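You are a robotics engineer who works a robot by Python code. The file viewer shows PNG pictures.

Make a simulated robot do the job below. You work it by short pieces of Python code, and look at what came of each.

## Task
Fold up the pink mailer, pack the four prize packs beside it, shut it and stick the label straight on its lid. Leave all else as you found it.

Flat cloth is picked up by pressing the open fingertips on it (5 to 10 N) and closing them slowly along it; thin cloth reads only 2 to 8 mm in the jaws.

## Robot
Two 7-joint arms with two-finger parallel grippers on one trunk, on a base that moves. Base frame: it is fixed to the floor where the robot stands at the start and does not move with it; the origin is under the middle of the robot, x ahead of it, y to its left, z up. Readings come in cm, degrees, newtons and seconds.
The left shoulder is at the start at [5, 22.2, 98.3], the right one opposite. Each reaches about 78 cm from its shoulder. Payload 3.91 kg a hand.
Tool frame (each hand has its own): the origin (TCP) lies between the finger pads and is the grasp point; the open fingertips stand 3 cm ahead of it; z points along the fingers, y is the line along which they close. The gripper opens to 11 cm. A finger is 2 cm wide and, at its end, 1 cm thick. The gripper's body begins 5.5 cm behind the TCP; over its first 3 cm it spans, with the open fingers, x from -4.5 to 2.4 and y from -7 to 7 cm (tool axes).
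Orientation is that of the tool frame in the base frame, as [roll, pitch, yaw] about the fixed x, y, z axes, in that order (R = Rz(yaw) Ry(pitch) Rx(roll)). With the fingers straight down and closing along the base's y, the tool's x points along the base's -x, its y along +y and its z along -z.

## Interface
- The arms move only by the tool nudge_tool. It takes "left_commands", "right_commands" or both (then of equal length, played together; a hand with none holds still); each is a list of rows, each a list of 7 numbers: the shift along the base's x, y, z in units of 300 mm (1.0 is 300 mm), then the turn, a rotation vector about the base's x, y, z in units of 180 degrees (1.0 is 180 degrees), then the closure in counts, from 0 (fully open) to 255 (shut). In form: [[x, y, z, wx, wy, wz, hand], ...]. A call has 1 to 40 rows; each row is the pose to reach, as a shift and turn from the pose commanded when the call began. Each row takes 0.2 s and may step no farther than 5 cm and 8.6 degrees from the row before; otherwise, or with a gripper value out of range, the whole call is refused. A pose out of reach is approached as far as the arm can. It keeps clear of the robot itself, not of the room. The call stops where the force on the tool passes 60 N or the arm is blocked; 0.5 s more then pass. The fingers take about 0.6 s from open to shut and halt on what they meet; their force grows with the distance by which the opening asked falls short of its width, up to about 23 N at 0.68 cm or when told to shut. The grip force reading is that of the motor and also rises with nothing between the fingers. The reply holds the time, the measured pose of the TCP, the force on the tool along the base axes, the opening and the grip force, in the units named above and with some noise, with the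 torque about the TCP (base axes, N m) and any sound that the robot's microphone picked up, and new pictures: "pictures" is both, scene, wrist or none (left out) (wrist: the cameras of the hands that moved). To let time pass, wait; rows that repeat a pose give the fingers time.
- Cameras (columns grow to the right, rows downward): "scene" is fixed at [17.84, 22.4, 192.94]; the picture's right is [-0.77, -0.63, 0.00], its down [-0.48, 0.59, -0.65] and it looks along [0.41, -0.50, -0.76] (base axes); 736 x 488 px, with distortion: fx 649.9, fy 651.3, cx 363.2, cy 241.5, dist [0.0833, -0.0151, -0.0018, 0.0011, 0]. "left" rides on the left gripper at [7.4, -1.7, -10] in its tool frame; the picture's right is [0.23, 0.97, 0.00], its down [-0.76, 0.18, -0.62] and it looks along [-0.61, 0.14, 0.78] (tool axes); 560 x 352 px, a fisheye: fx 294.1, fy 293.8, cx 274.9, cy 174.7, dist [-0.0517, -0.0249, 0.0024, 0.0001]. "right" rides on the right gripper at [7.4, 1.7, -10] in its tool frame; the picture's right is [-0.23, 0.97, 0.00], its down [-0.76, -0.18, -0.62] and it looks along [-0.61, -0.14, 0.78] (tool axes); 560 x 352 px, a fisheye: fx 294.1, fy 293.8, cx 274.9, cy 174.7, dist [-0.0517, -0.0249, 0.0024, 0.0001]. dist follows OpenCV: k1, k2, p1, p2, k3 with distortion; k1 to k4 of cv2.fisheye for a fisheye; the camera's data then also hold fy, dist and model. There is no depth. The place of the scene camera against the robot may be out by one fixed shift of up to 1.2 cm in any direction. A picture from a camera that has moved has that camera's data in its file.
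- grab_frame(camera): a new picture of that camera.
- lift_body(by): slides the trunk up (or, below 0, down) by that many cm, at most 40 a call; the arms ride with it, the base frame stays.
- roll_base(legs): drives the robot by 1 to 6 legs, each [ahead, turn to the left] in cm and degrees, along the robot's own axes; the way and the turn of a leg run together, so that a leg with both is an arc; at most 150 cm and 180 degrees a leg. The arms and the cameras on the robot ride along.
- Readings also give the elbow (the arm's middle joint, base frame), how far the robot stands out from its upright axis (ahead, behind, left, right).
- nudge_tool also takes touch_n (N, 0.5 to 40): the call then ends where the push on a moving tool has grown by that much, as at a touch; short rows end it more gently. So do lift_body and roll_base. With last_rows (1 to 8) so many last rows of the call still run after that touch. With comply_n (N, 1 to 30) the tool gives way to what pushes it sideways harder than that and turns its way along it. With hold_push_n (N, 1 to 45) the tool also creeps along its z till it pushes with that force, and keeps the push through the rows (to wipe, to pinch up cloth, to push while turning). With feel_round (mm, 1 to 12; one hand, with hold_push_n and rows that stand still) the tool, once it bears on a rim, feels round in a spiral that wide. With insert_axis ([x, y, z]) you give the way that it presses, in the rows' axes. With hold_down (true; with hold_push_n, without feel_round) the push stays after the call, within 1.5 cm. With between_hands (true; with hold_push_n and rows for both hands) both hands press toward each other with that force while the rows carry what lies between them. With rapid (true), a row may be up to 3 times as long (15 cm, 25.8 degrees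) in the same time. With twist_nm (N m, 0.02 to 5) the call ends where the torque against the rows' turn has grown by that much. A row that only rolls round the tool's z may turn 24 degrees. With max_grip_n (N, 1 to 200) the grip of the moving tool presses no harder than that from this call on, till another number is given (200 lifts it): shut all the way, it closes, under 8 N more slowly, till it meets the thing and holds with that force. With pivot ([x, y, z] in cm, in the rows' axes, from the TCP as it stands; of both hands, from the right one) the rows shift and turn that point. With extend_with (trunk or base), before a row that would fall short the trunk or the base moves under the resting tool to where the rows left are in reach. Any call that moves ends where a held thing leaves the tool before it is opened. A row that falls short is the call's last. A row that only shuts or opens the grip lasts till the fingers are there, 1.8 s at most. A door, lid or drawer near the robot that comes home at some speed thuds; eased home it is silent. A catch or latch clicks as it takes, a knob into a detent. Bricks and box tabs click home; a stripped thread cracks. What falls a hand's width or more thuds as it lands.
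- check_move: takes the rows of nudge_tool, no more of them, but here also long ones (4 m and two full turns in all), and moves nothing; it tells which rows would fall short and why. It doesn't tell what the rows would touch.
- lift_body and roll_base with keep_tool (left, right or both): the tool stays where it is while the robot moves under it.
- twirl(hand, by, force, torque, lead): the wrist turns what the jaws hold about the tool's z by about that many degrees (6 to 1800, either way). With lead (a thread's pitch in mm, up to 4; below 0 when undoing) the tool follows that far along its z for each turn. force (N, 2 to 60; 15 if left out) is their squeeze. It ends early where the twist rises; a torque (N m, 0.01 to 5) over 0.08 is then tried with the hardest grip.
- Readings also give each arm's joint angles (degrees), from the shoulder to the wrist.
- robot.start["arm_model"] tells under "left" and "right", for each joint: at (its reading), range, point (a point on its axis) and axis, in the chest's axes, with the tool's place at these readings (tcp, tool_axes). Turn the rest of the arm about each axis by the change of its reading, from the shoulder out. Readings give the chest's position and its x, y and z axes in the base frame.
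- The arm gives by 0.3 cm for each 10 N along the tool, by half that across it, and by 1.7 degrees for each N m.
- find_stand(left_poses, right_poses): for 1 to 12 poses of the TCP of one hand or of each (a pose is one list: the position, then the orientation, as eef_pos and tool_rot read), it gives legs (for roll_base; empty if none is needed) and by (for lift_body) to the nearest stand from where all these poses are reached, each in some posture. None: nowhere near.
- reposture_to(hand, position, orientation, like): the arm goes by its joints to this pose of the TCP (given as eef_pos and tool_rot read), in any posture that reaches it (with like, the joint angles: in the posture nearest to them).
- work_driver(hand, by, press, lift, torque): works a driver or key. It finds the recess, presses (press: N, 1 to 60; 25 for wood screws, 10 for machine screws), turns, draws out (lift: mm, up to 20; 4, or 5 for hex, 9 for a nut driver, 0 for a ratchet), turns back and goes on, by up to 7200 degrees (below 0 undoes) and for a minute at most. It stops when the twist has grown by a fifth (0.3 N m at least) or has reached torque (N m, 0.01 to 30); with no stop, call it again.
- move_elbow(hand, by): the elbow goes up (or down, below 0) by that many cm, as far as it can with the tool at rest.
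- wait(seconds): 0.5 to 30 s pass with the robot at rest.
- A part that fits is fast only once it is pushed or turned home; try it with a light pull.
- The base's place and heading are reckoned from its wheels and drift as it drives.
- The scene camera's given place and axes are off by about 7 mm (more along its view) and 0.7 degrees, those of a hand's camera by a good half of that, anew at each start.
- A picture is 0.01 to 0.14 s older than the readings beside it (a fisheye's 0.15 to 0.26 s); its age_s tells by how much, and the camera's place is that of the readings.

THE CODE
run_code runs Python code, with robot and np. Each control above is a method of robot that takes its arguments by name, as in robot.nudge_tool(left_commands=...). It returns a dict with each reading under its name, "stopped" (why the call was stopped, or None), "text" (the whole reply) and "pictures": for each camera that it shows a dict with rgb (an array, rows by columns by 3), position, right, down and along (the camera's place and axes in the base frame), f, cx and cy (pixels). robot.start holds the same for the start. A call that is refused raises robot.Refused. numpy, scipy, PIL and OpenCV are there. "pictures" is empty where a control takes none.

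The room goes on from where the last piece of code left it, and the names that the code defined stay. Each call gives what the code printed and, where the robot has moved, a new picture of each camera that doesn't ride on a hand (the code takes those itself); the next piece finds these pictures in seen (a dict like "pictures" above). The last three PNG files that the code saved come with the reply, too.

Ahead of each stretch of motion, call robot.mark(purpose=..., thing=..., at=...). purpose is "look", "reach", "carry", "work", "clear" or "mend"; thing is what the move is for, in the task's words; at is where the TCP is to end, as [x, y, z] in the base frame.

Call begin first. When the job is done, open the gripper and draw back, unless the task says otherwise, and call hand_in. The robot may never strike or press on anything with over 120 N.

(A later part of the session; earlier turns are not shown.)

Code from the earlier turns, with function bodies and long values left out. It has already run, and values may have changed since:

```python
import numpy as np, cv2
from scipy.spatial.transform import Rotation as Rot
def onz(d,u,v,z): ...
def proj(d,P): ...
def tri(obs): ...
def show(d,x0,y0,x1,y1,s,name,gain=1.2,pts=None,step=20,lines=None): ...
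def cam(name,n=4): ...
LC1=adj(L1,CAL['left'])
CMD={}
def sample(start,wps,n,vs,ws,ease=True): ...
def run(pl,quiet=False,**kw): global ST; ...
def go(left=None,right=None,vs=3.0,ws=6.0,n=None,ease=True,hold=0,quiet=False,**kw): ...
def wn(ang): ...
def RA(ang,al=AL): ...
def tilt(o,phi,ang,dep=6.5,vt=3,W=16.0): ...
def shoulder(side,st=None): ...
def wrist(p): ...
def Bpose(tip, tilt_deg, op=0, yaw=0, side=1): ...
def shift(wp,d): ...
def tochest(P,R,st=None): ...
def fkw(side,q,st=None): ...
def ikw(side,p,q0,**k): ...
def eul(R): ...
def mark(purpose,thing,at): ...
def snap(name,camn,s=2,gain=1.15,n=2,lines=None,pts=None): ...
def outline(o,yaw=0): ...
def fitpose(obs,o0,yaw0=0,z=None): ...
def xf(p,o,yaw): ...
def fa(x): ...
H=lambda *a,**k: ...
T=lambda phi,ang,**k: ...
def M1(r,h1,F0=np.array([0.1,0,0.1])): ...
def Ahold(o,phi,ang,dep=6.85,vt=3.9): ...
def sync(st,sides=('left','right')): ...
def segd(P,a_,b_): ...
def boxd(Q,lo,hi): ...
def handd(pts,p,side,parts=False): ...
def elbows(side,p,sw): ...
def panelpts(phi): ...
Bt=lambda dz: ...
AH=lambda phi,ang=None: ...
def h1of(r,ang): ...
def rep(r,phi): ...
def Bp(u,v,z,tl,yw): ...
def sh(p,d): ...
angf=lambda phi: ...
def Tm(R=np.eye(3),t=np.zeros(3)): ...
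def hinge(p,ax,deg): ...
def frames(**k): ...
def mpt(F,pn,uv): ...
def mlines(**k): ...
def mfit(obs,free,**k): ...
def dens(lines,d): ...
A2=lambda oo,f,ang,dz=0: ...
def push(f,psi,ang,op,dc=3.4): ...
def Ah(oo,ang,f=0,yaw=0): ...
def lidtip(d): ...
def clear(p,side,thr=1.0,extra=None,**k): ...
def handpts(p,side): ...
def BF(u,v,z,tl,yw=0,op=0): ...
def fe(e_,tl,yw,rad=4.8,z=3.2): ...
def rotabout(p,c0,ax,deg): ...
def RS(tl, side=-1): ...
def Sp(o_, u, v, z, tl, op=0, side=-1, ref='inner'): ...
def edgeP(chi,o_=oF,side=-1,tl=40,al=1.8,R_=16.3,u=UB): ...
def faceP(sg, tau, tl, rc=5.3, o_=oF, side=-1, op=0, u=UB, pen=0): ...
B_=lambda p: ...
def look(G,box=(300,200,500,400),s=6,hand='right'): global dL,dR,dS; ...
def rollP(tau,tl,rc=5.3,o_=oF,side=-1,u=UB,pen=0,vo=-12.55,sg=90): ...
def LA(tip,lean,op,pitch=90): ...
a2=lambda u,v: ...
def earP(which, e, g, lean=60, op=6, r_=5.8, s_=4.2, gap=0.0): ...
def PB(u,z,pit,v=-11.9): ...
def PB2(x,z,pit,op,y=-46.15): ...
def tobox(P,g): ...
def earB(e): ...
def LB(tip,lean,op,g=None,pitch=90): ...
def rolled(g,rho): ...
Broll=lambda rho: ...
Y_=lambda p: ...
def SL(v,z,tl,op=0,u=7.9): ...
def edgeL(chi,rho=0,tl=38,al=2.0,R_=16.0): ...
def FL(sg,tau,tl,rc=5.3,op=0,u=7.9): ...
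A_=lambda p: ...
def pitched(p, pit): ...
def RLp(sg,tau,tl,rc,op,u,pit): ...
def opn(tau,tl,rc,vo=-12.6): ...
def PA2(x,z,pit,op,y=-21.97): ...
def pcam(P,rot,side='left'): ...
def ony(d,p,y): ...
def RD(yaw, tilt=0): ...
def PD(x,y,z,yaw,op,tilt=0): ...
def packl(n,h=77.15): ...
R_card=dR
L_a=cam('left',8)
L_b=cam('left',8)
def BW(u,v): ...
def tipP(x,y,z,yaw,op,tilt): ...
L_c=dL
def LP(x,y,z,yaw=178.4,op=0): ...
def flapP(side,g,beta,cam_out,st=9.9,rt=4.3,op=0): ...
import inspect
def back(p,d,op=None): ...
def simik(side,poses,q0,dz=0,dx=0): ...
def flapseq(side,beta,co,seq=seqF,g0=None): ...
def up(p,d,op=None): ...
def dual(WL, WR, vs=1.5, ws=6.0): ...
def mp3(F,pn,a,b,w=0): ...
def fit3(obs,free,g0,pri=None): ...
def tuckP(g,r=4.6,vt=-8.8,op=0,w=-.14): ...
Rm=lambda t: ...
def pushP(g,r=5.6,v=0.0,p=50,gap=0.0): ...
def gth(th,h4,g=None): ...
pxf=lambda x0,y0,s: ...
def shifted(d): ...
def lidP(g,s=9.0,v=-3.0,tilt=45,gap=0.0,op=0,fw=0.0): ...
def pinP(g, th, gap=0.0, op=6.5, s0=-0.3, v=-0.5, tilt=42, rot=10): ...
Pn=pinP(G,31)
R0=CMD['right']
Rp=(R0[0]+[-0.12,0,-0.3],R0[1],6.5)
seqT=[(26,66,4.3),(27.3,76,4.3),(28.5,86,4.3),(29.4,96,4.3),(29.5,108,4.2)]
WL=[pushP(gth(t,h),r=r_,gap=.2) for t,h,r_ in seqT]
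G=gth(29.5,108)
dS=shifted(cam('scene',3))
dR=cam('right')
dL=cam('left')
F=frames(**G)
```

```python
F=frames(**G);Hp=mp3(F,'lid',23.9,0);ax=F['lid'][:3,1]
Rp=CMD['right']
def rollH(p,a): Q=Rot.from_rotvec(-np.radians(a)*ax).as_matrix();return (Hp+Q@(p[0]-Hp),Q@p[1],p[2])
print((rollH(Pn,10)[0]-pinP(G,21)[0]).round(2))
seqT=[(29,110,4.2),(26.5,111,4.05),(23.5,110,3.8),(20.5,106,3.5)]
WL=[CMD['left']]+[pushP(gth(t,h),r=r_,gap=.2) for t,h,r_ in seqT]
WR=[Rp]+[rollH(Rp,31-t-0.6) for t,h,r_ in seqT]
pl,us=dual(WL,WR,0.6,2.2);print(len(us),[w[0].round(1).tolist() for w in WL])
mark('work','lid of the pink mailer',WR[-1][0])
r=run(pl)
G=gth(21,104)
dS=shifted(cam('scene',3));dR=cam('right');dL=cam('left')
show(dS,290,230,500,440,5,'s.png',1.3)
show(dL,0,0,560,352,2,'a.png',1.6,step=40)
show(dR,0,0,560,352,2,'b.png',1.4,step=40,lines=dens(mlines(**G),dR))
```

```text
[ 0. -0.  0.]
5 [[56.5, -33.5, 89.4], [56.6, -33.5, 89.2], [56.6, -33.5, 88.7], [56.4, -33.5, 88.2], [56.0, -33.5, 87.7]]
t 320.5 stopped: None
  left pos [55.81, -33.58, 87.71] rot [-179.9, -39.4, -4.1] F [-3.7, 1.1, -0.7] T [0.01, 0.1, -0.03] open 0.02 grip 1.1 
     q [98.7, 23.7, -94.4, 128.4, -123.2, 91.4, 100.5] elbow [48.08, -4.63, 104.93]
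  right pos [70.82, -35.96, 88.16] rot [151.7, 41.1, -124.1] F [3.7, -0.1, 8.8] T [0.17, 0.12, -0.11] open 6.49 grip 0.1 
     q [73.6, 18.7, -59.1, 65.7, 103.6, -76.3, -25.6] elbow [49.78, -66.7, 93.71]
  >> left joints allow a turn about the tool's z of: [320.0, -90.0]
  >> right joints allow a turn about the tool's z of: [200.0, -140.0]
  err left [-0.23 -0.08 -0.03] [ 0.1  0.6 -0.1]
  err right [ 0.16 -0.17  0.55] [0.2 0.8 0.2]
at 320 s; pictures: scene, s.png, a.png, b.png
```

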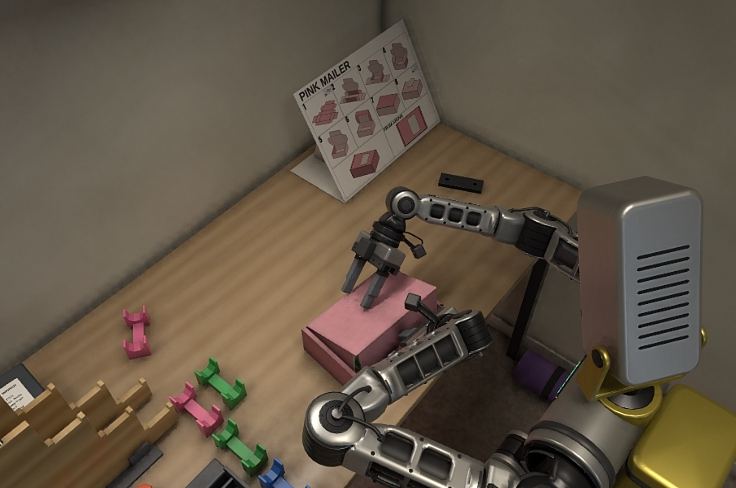

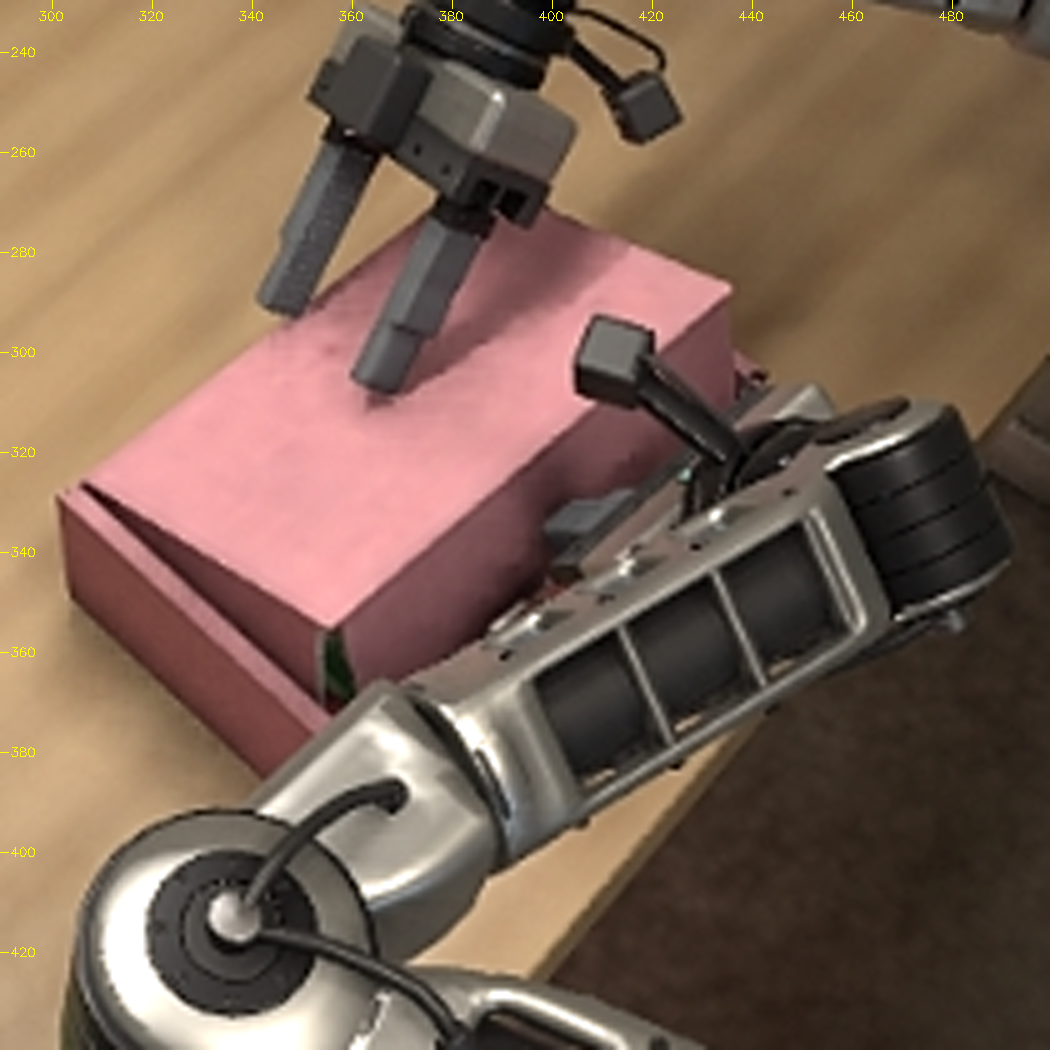

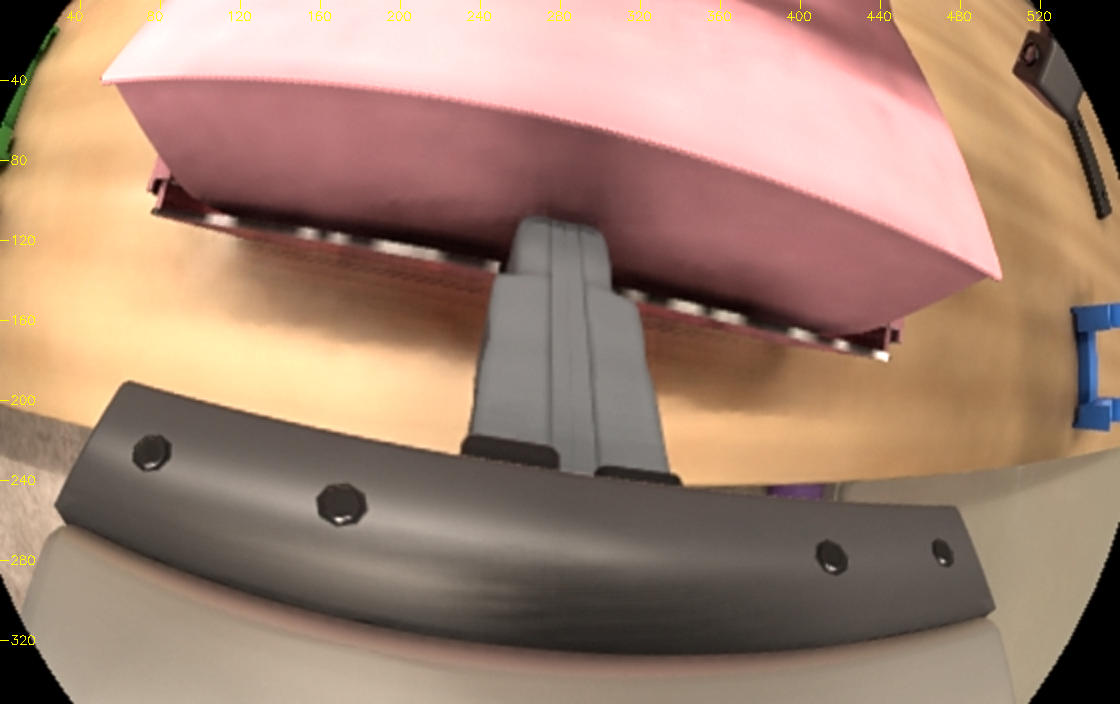

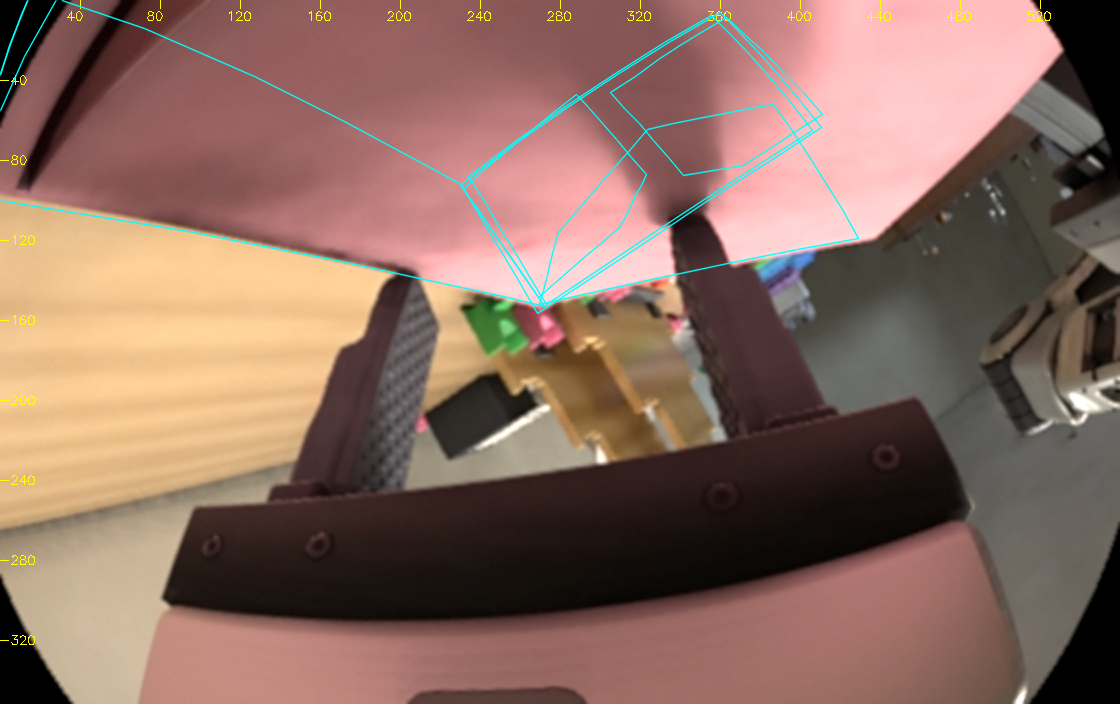

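```python
L0=CMD['left'];Lb=(L0[0]+[-4.2,0.5,5.0],L0[1],0)
WR=[rollH(Rp,a) for a in(12,16,20,24,28,31,32.5)]
pr=sample(CMD['right'],WR,12,0.6,2.2)
pL=sample(L0,[Lb],5,2,6);pL+=[pL[-1]]*(len(pr)-len(pL))
print(clear(pr[-1],'right',1.5,**gth(0,90)))
mark('work','lid of the pink mailer',WR[-1][0])
r=run({'left':pL,'right':pr+[]})
G=gth(0,90)
dS=shifted(cam('scene',3));dR=cam('right');dL=cam('left')
show(dS,290,230,500,440,5,'s.png',1.3)
show(dL,0,0,560,352,2,'a.png',1.3,step=40)
show(dR,0,0,560,352,2,'b.png',1.4,step=40)
```

```text
['f-1-back:-0.3', 'f1-lid:-0.1', 'f-1-lid:-0.3', 'cam-outR:1.2']
t 323.2 stopped: None
  left pos [51.77, -33.07, 92.99] rot [179.9, -39.8, -3.9] F [0.0, 0.2, 0.6] T [0.0, 0.02, 0.0] open 0.02 grip 0.7 
     q [105.2, 23.2, -86.8, 134.2, -112.0, 97.6, 104.3] elbow [47.58, -4.67, 108.59]
  right pos [69.45, -35.77, 86.68] rot [-177.5, 48.7, -102.2] F [-0.7, -0.4, 9.5] T [0.15, -0.01, 0.01] open 6.49 grip 0.0 
     q [68.9, 27.2, -62.4, 86.8, 87.8, -60.1, -25.7] elbow [47.64, -70.82, 91.98]
  >> left joints allow a turn about the tool's z of: [280.0, -70.0]
  >> right joints allow a turn about the tool's z of: [200.0, -140.0]
  err left [-0.07 -0.07  0.25] [-0.1  0.2 -0. ]
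  err right [-0.1  -0.05  0.51] [-0.1  0.5  0. ]
at 323 s; pictures: scene, s.png, a.png, b.png
```

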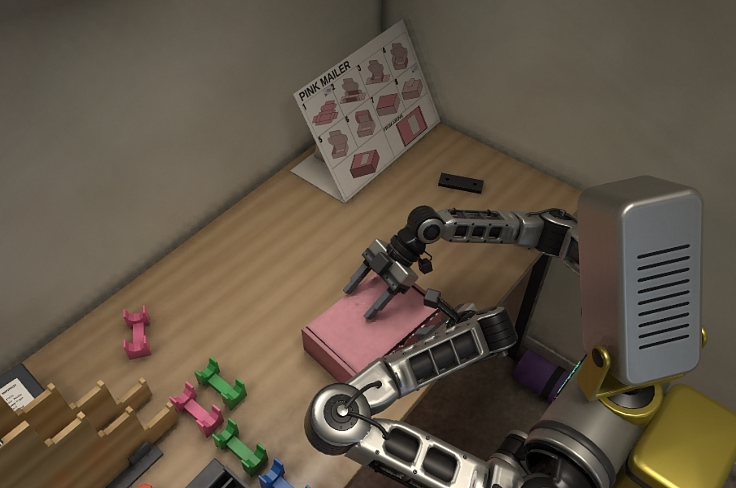

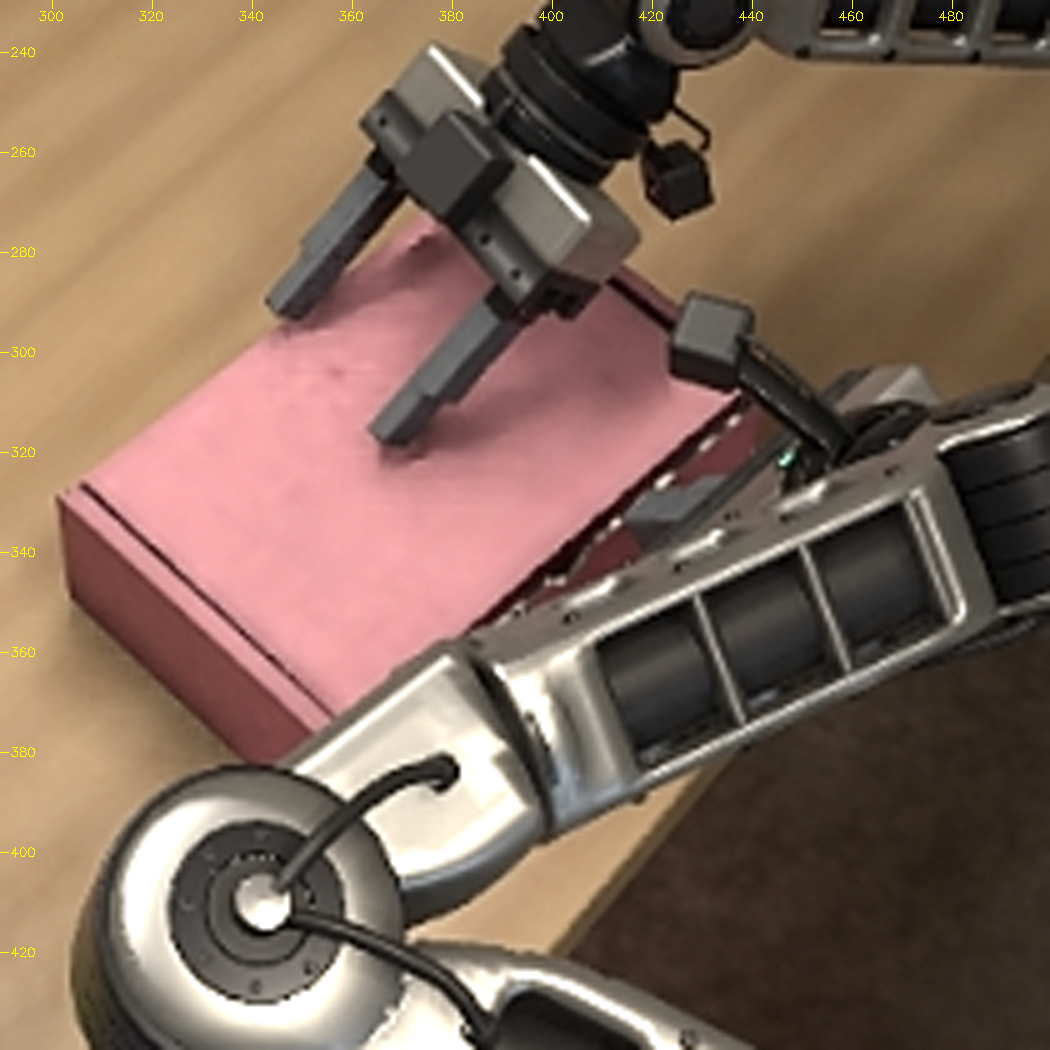

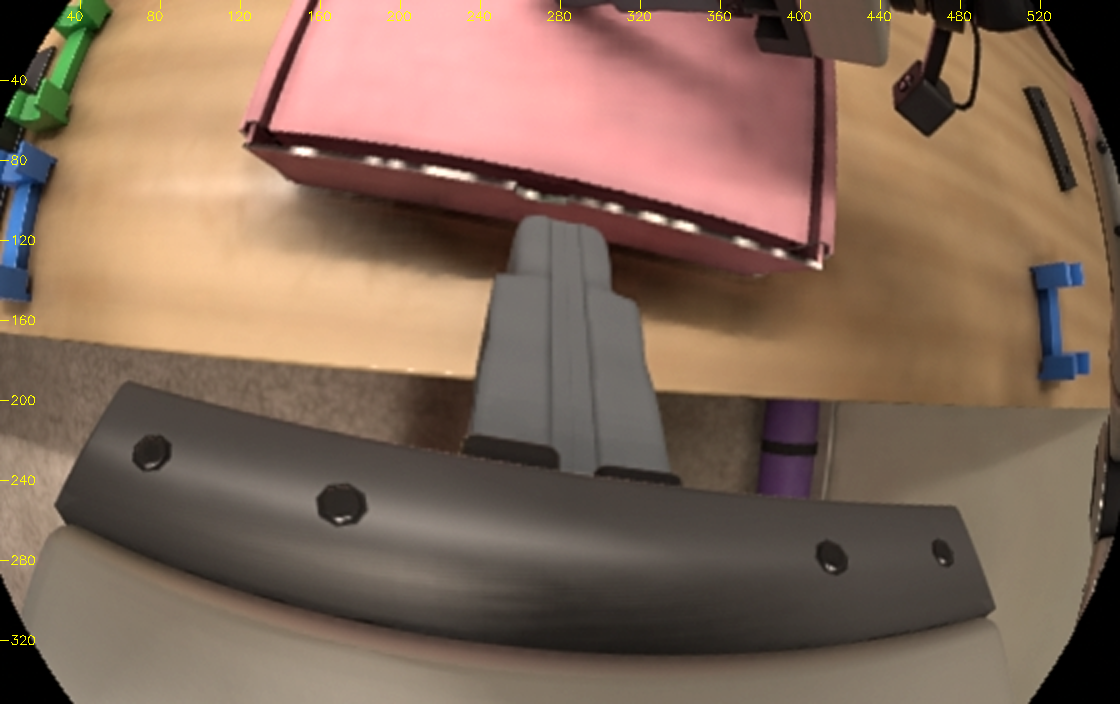

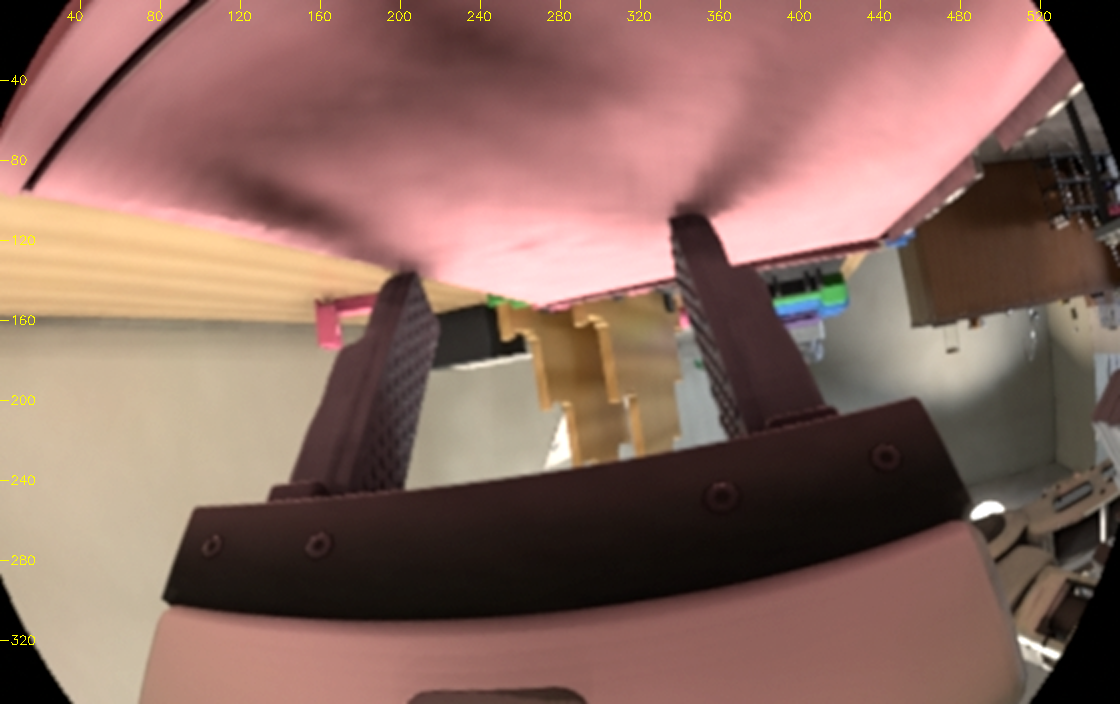

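```python
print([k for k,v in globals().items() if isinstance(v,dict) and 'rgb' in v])
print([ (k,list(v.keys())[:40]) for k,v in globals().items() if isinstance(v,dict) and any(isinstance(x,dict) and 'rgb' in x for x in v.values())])
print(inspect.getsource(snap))
dRk=dR;dS8=cam('scene',8)
show(dS8,0,340,130,470,8,'s.png',1.3,step=10)
show(dR,195,135,325,245,8,'b.png',1.3,step=10)
```

```text
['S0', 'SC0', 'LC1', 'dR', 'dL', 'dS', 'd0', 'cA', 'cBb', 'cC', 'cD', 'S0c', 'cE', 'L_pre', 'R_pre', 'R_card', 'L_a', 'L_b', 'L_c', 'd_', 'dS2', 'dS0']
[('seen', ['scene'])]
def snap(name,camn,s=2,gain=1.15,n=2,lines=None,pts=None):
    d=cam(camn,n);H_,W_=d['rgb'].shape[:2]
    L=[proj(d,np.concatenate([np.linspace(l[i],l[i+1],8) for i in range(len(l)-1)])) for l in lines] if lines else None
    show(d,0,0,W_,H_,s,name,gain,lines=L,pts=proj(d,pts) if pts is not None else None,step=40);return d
at 323 s; pictures: s.png, b.png
```

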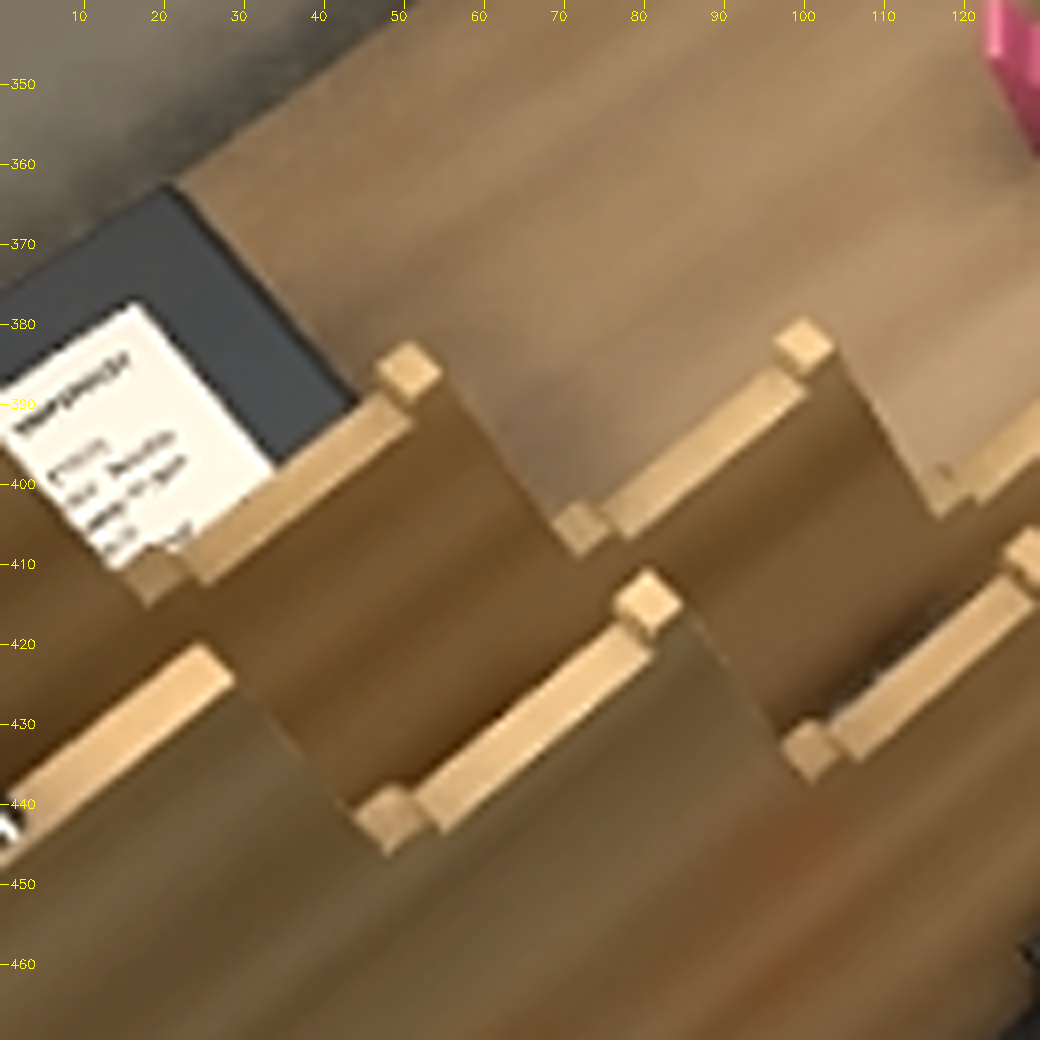

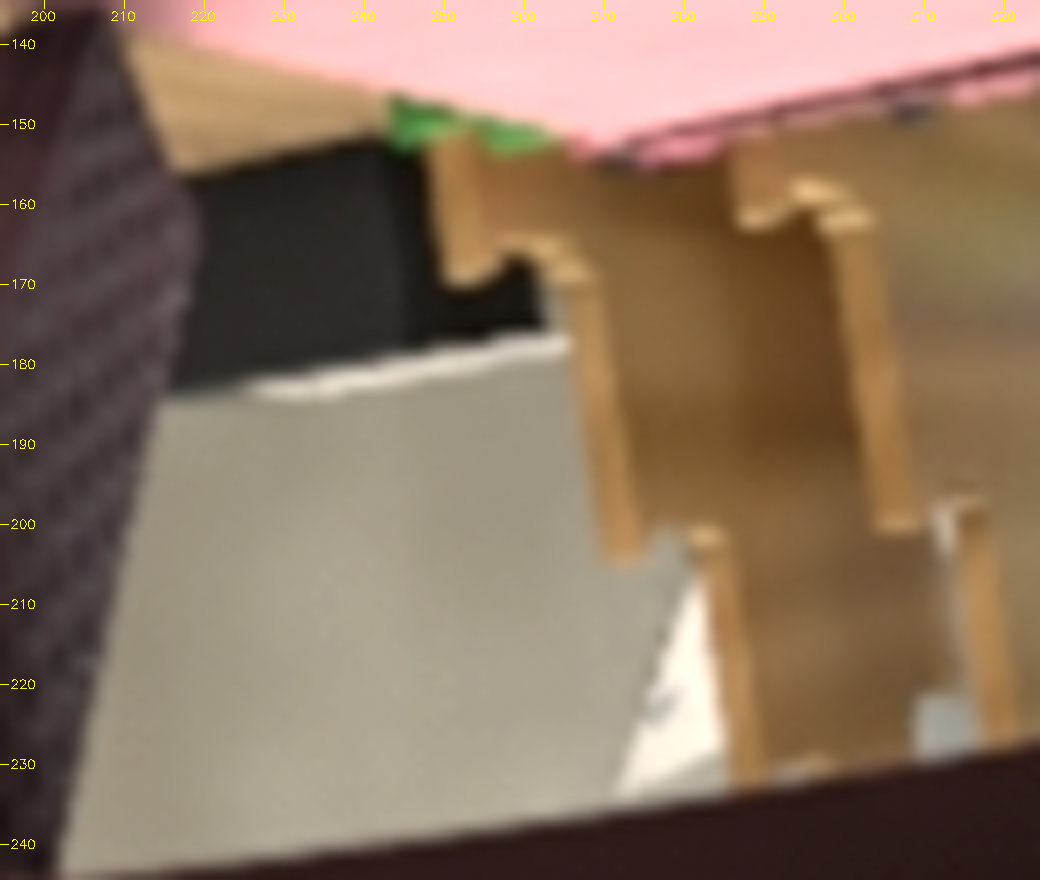

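```python
for n_,d_ in(('L_a',L_a),('L_b',L_b),('L_c',L_c)): print(n_,d_['position'].round(1),np.round(d_['along'],2))
show(L_a,0,0,560,352,2,'a.png',1.3,step=40);show(L_b,0,0,560,352,2,'b.png',1.3,step=40);show(L_c,0,0,560,352,2,'c.png',1.3,step=40)
```

```text
L_a [ 81.  -17.9  92.8] [ 0.6   0.14 -0.79]
L_b [ 81.3 -17.8  88.5] [ 0.6   0.14 -0.79]
L_c [102.  -13.2  95.9] [-0.24 -0.01 -0.97]
at 323 s; pictures: a.png, b.png, c.png
```

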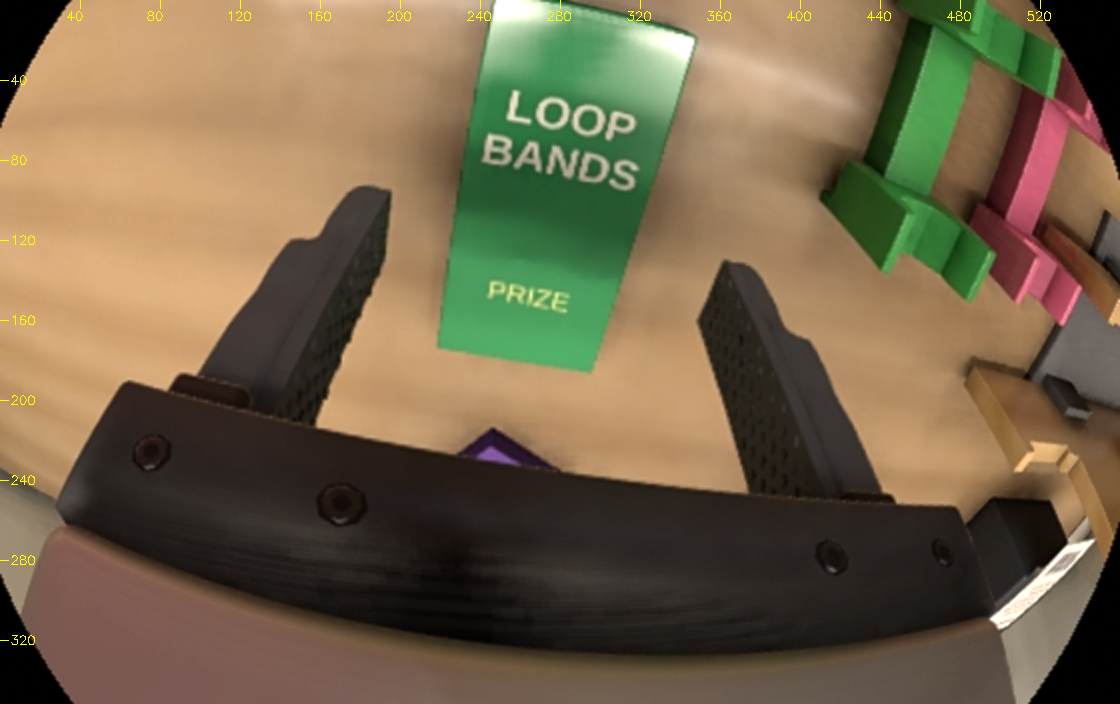

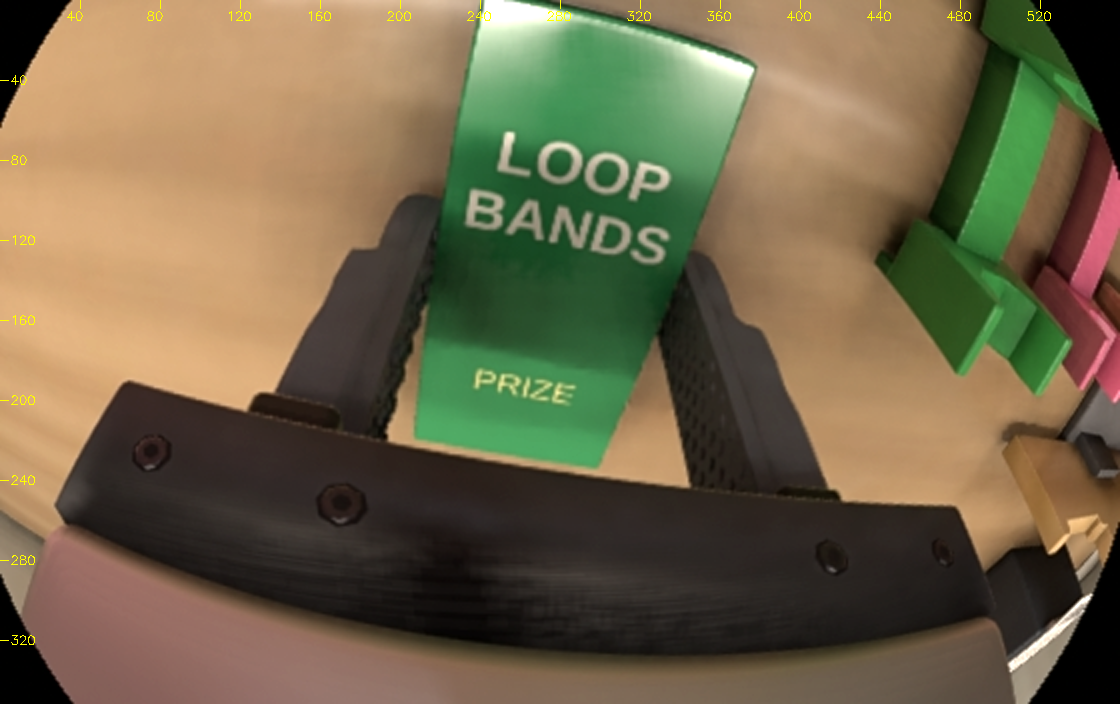

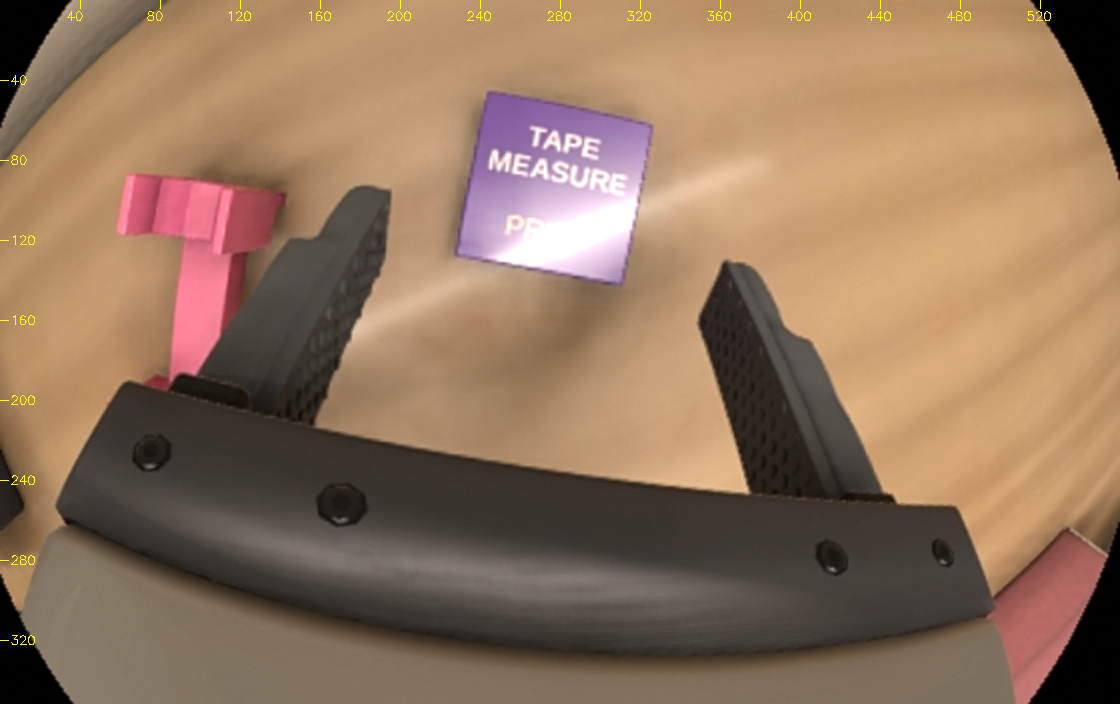

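```python
show(L_a,465,170,560,330,6,'a.png',1.5,step=10)
print('far right',tri([(dS8,16.3,377.3),(L_a,497,311)]),tri([(dS8,16.3,377.3),(dRk,225,183)]))
for z in(82,83,84,85): print(z,onz(dS8,16.3,377.3,z).round(1),onz(dS8,33.5,398,z).round(1),onz(dS8,0,388.5,z).round(1),'block',onz(dS8,20,362.5,z).round(1),onz(dS8,42.5,390,z).round(1))
print('block front right bottom',onz(L_a,497,249.5,76).round(1),onz(dRk,241,151,76).round(1),'front left bottom',onz(L_a,524,250,76).round(1))
print(dRk['position'].round(1))
```

```text
far right (array([105.71,  19.72,  84.68]), [1.25, 1.25]) (array([107.05,  19.54,  83.98]), [0.66, 0.66])
82 [109.5  19.2  82. ] [103.1  19.4  82. ] [109.6  22.3  82. ] block [111.9  17.   82. ] [103.3  17.5  82. ]
83 [108.6  19.2  83. ] [102.3  19.5  83. ] [108.7  22.3  83. ] block [111.1  17.1  83. ] [102.6  17.6  83. ]
84 [107.8  19.3  84. ] [101.6  19.5  84. ] [107.9  22.3  84. ] block [110.2  17.2  84. ] [101.8  17.6  84. ]
85 [107.   19.3  85. ] [100.8  19.6  85. ] [107.1  22.4  85. ] block [109.4  17.2  85. ] [101.   17.7  85. ]
block front right bottom [99.9 18.6 76. ] [100.6  20.1  76. ] front left bottom [100.2  29.3  76. ]
[ 64.7 -47.4  87.5]
at 323 s; pictures: a.png
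```

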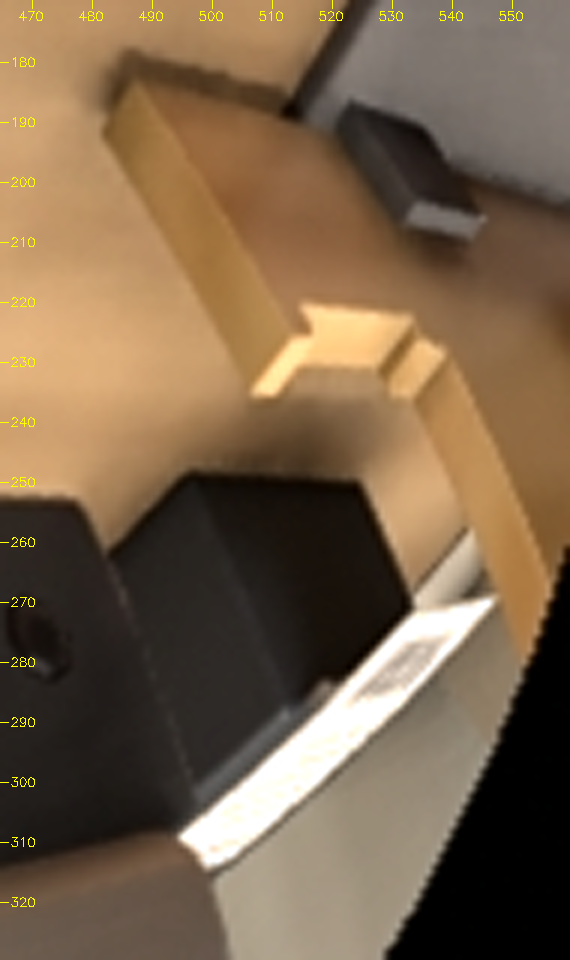

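```python
show(dS8,0,350,200,488,6,'s.png',1.4,step=10)
for nm,s_ in(('P0',(143,381)),('P1',(99.9,382.4)),('P2',(50.6,386))):
    print(nm,[tri([(dS8,*s_),(dRk,*q)]) for q in((252.7,168.9),(272.7,203.9))],tri([(dS8,*s_),(L_a,509,235)]))
for z in(83.5,84,84.5,85): print(z,'near right',onz(L_a,533.5,271,z).round(1),'near left',onz(L_a,547,269,z).round(1),'far right',onz(L_a,494,309,z).round(1),'far left',onz(L_a,500,314,z).round(1),'block corner',onz(L_a,512,288,z).round(1))
show(R_card,0,0,560,352,2,'b.png',1.3,step=40)
```

```text
P0 [(array([90.23,  4.5 , 82.67]), [0.0, 0.0]), (array([86.68,  5.34, 89.56]), [0.86, 0.86])] (array([90.6 ,  4.42, 82.42]), [0.18, 0.18])
P1 [(array([94.39, 10.43, 82.87]), [1.38, 1.38]), (array([90.2 , 11.02, 90.52]), [0.33, 0.33])] (array([94.86,  9.97, 81.03]), [1.99, 1.99])
P2 [(array([98.89, 17.13, 83.03]), [2.73, 2.73]), (array([93.93, 17.36, 91.52]), [1.47, 1.47])] (array([99.49, 16.37, 79.47]), [4.28, 4.28])
83.5 near right [95.9 18.9 83.5] near left [96.3 26.5 83.5] far right [104.6  19.1  83.5] far left [108.   26.   83.5] block corner [99.  16.5 83.5]
84 near right [95.1 16.9 84. ] near left [95.5 24.2 84. ] far right [103.3  17.1  84. ] far left [106.6  23.6  84. ] block corner [98.  14.7 84. ]
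84.5 near right [94.3 15.  84.5] near left [94.7 21.8 84.5] far right [102.   15.1  84.5] far left [105.1  21.3  84.5] block corner [97.1 12.8 84.5]
85 near right [93.5 13.  85. ] near left [93.8 19.4 85. ] far right [100.8  13.1  85. ] far left [103.7  18.9  85. ] block corner [96.1 11.  85. ]
at 323 s; pictures: s.png, b.png
```

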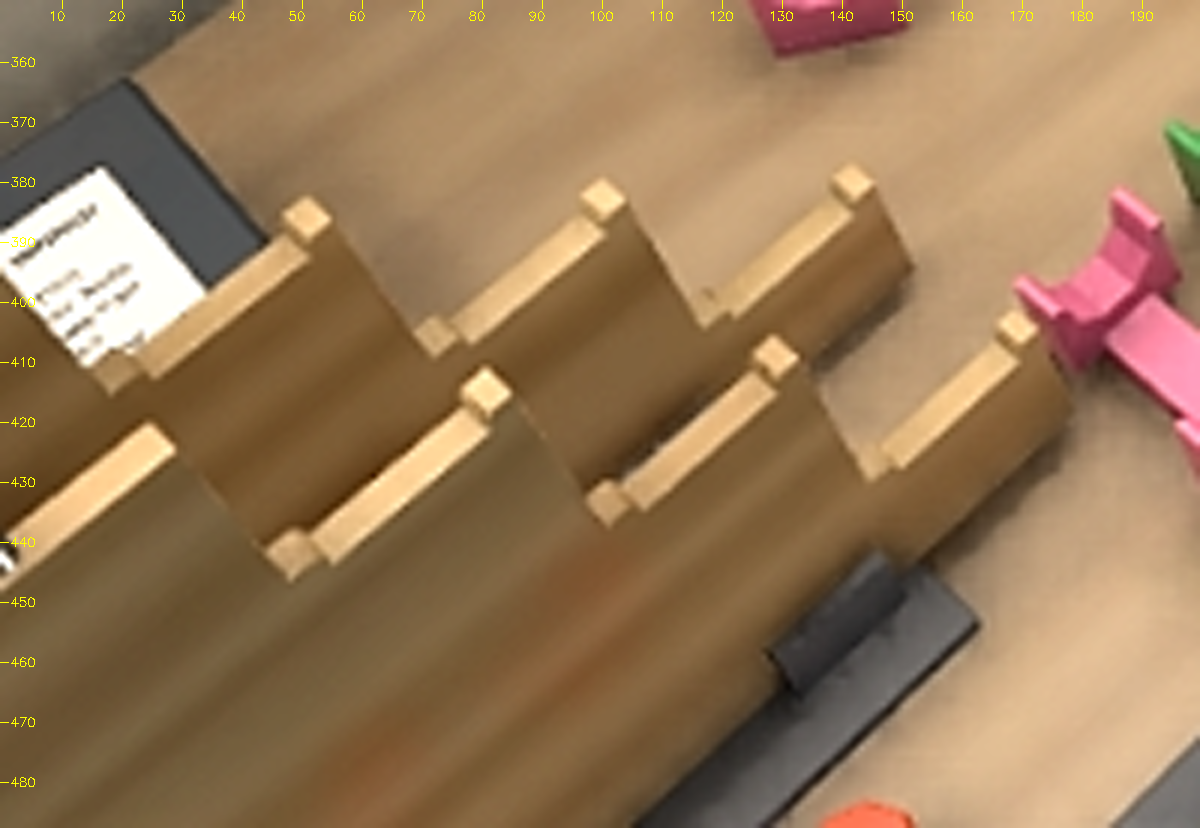

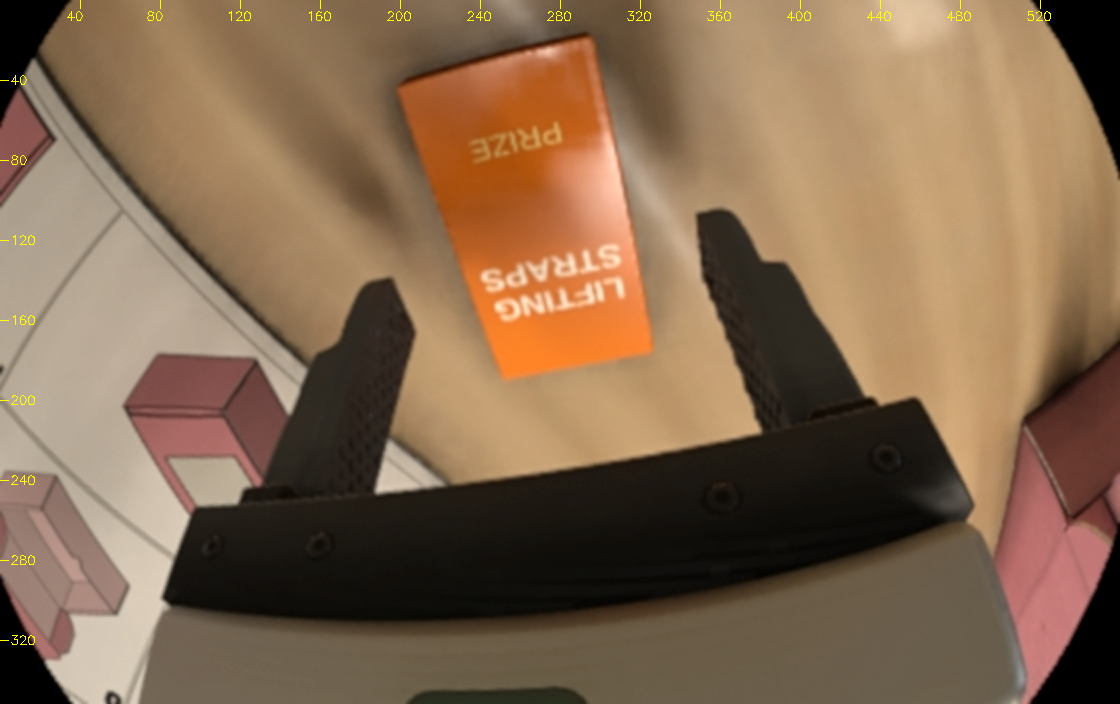

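```python
for n_ in('LC1','d0','cA','cBb','cC','cD','cE','L_pre','R_pre'):
    d_=globals()[n_];print(n_,np.round(d_['position'],1),np.round(d_['along'],2),d_['rgb'].shape)
print(list(robot.start['pictures'].keys()))
for k_,nm in(('left','a.png'),('right','b.png')):
    d_=robot.start['pictures'][k_];print(k_,np.round(d_['position'],1),np.round(d_['along'],2));show(d_,0,0,560,352,2,nm,1.4,step=40)
show(LC1,0,0,560,352,2,'c.png',1.4,step=40)
print(robot.start['stands out'])
```

```text
LC1 [ 46.6 -40.6 109. ] [ 0.6   0.15 -0.79] (352, 560, 3)
d0 [ 17.8  22.4 192.9] [ 0.41 -0.5  -0.76] (488, 736, 3)
cA [ 54.7 -32.3  92.1] [-0.15  0.17 -0.97] (352, 560, 3)
cBb [ 52.  -27.5  92.6] [ 0.05  0.17 -0.99] (352, 560, 3)
cC [57.  -8.6 91.7] [-0.14 -0.36 -0.92] (352, 560, 3)
cD [ 60.6 -19.5  91.7] [-0.15 -0.37 -0.92] (352, 560, 3)
cE [69.3 -8.9 91.4] [-0.15 -0.37 -0.92] (352, 560, 3)
L_pre [ 55.9  -9.1 102.4] [ 0.61  0.13 -0.78] (352, 560, 3)
R_pre [ 61.7 -72.8 103. ] [ 0.41  0.47 -0.78] (352, 560, 3)
['scene', 'right', 'left']
left [26.8 -4.1 99.8] [ 0.61  0.14 -0.78]
right [ 21.8 -31.  103.4] [ 0.61 -0.14 -0.78]
[40.3, 29.3, 31.2, 56.6]
at 323 s; pictures: a.png, b.png, c.png
```

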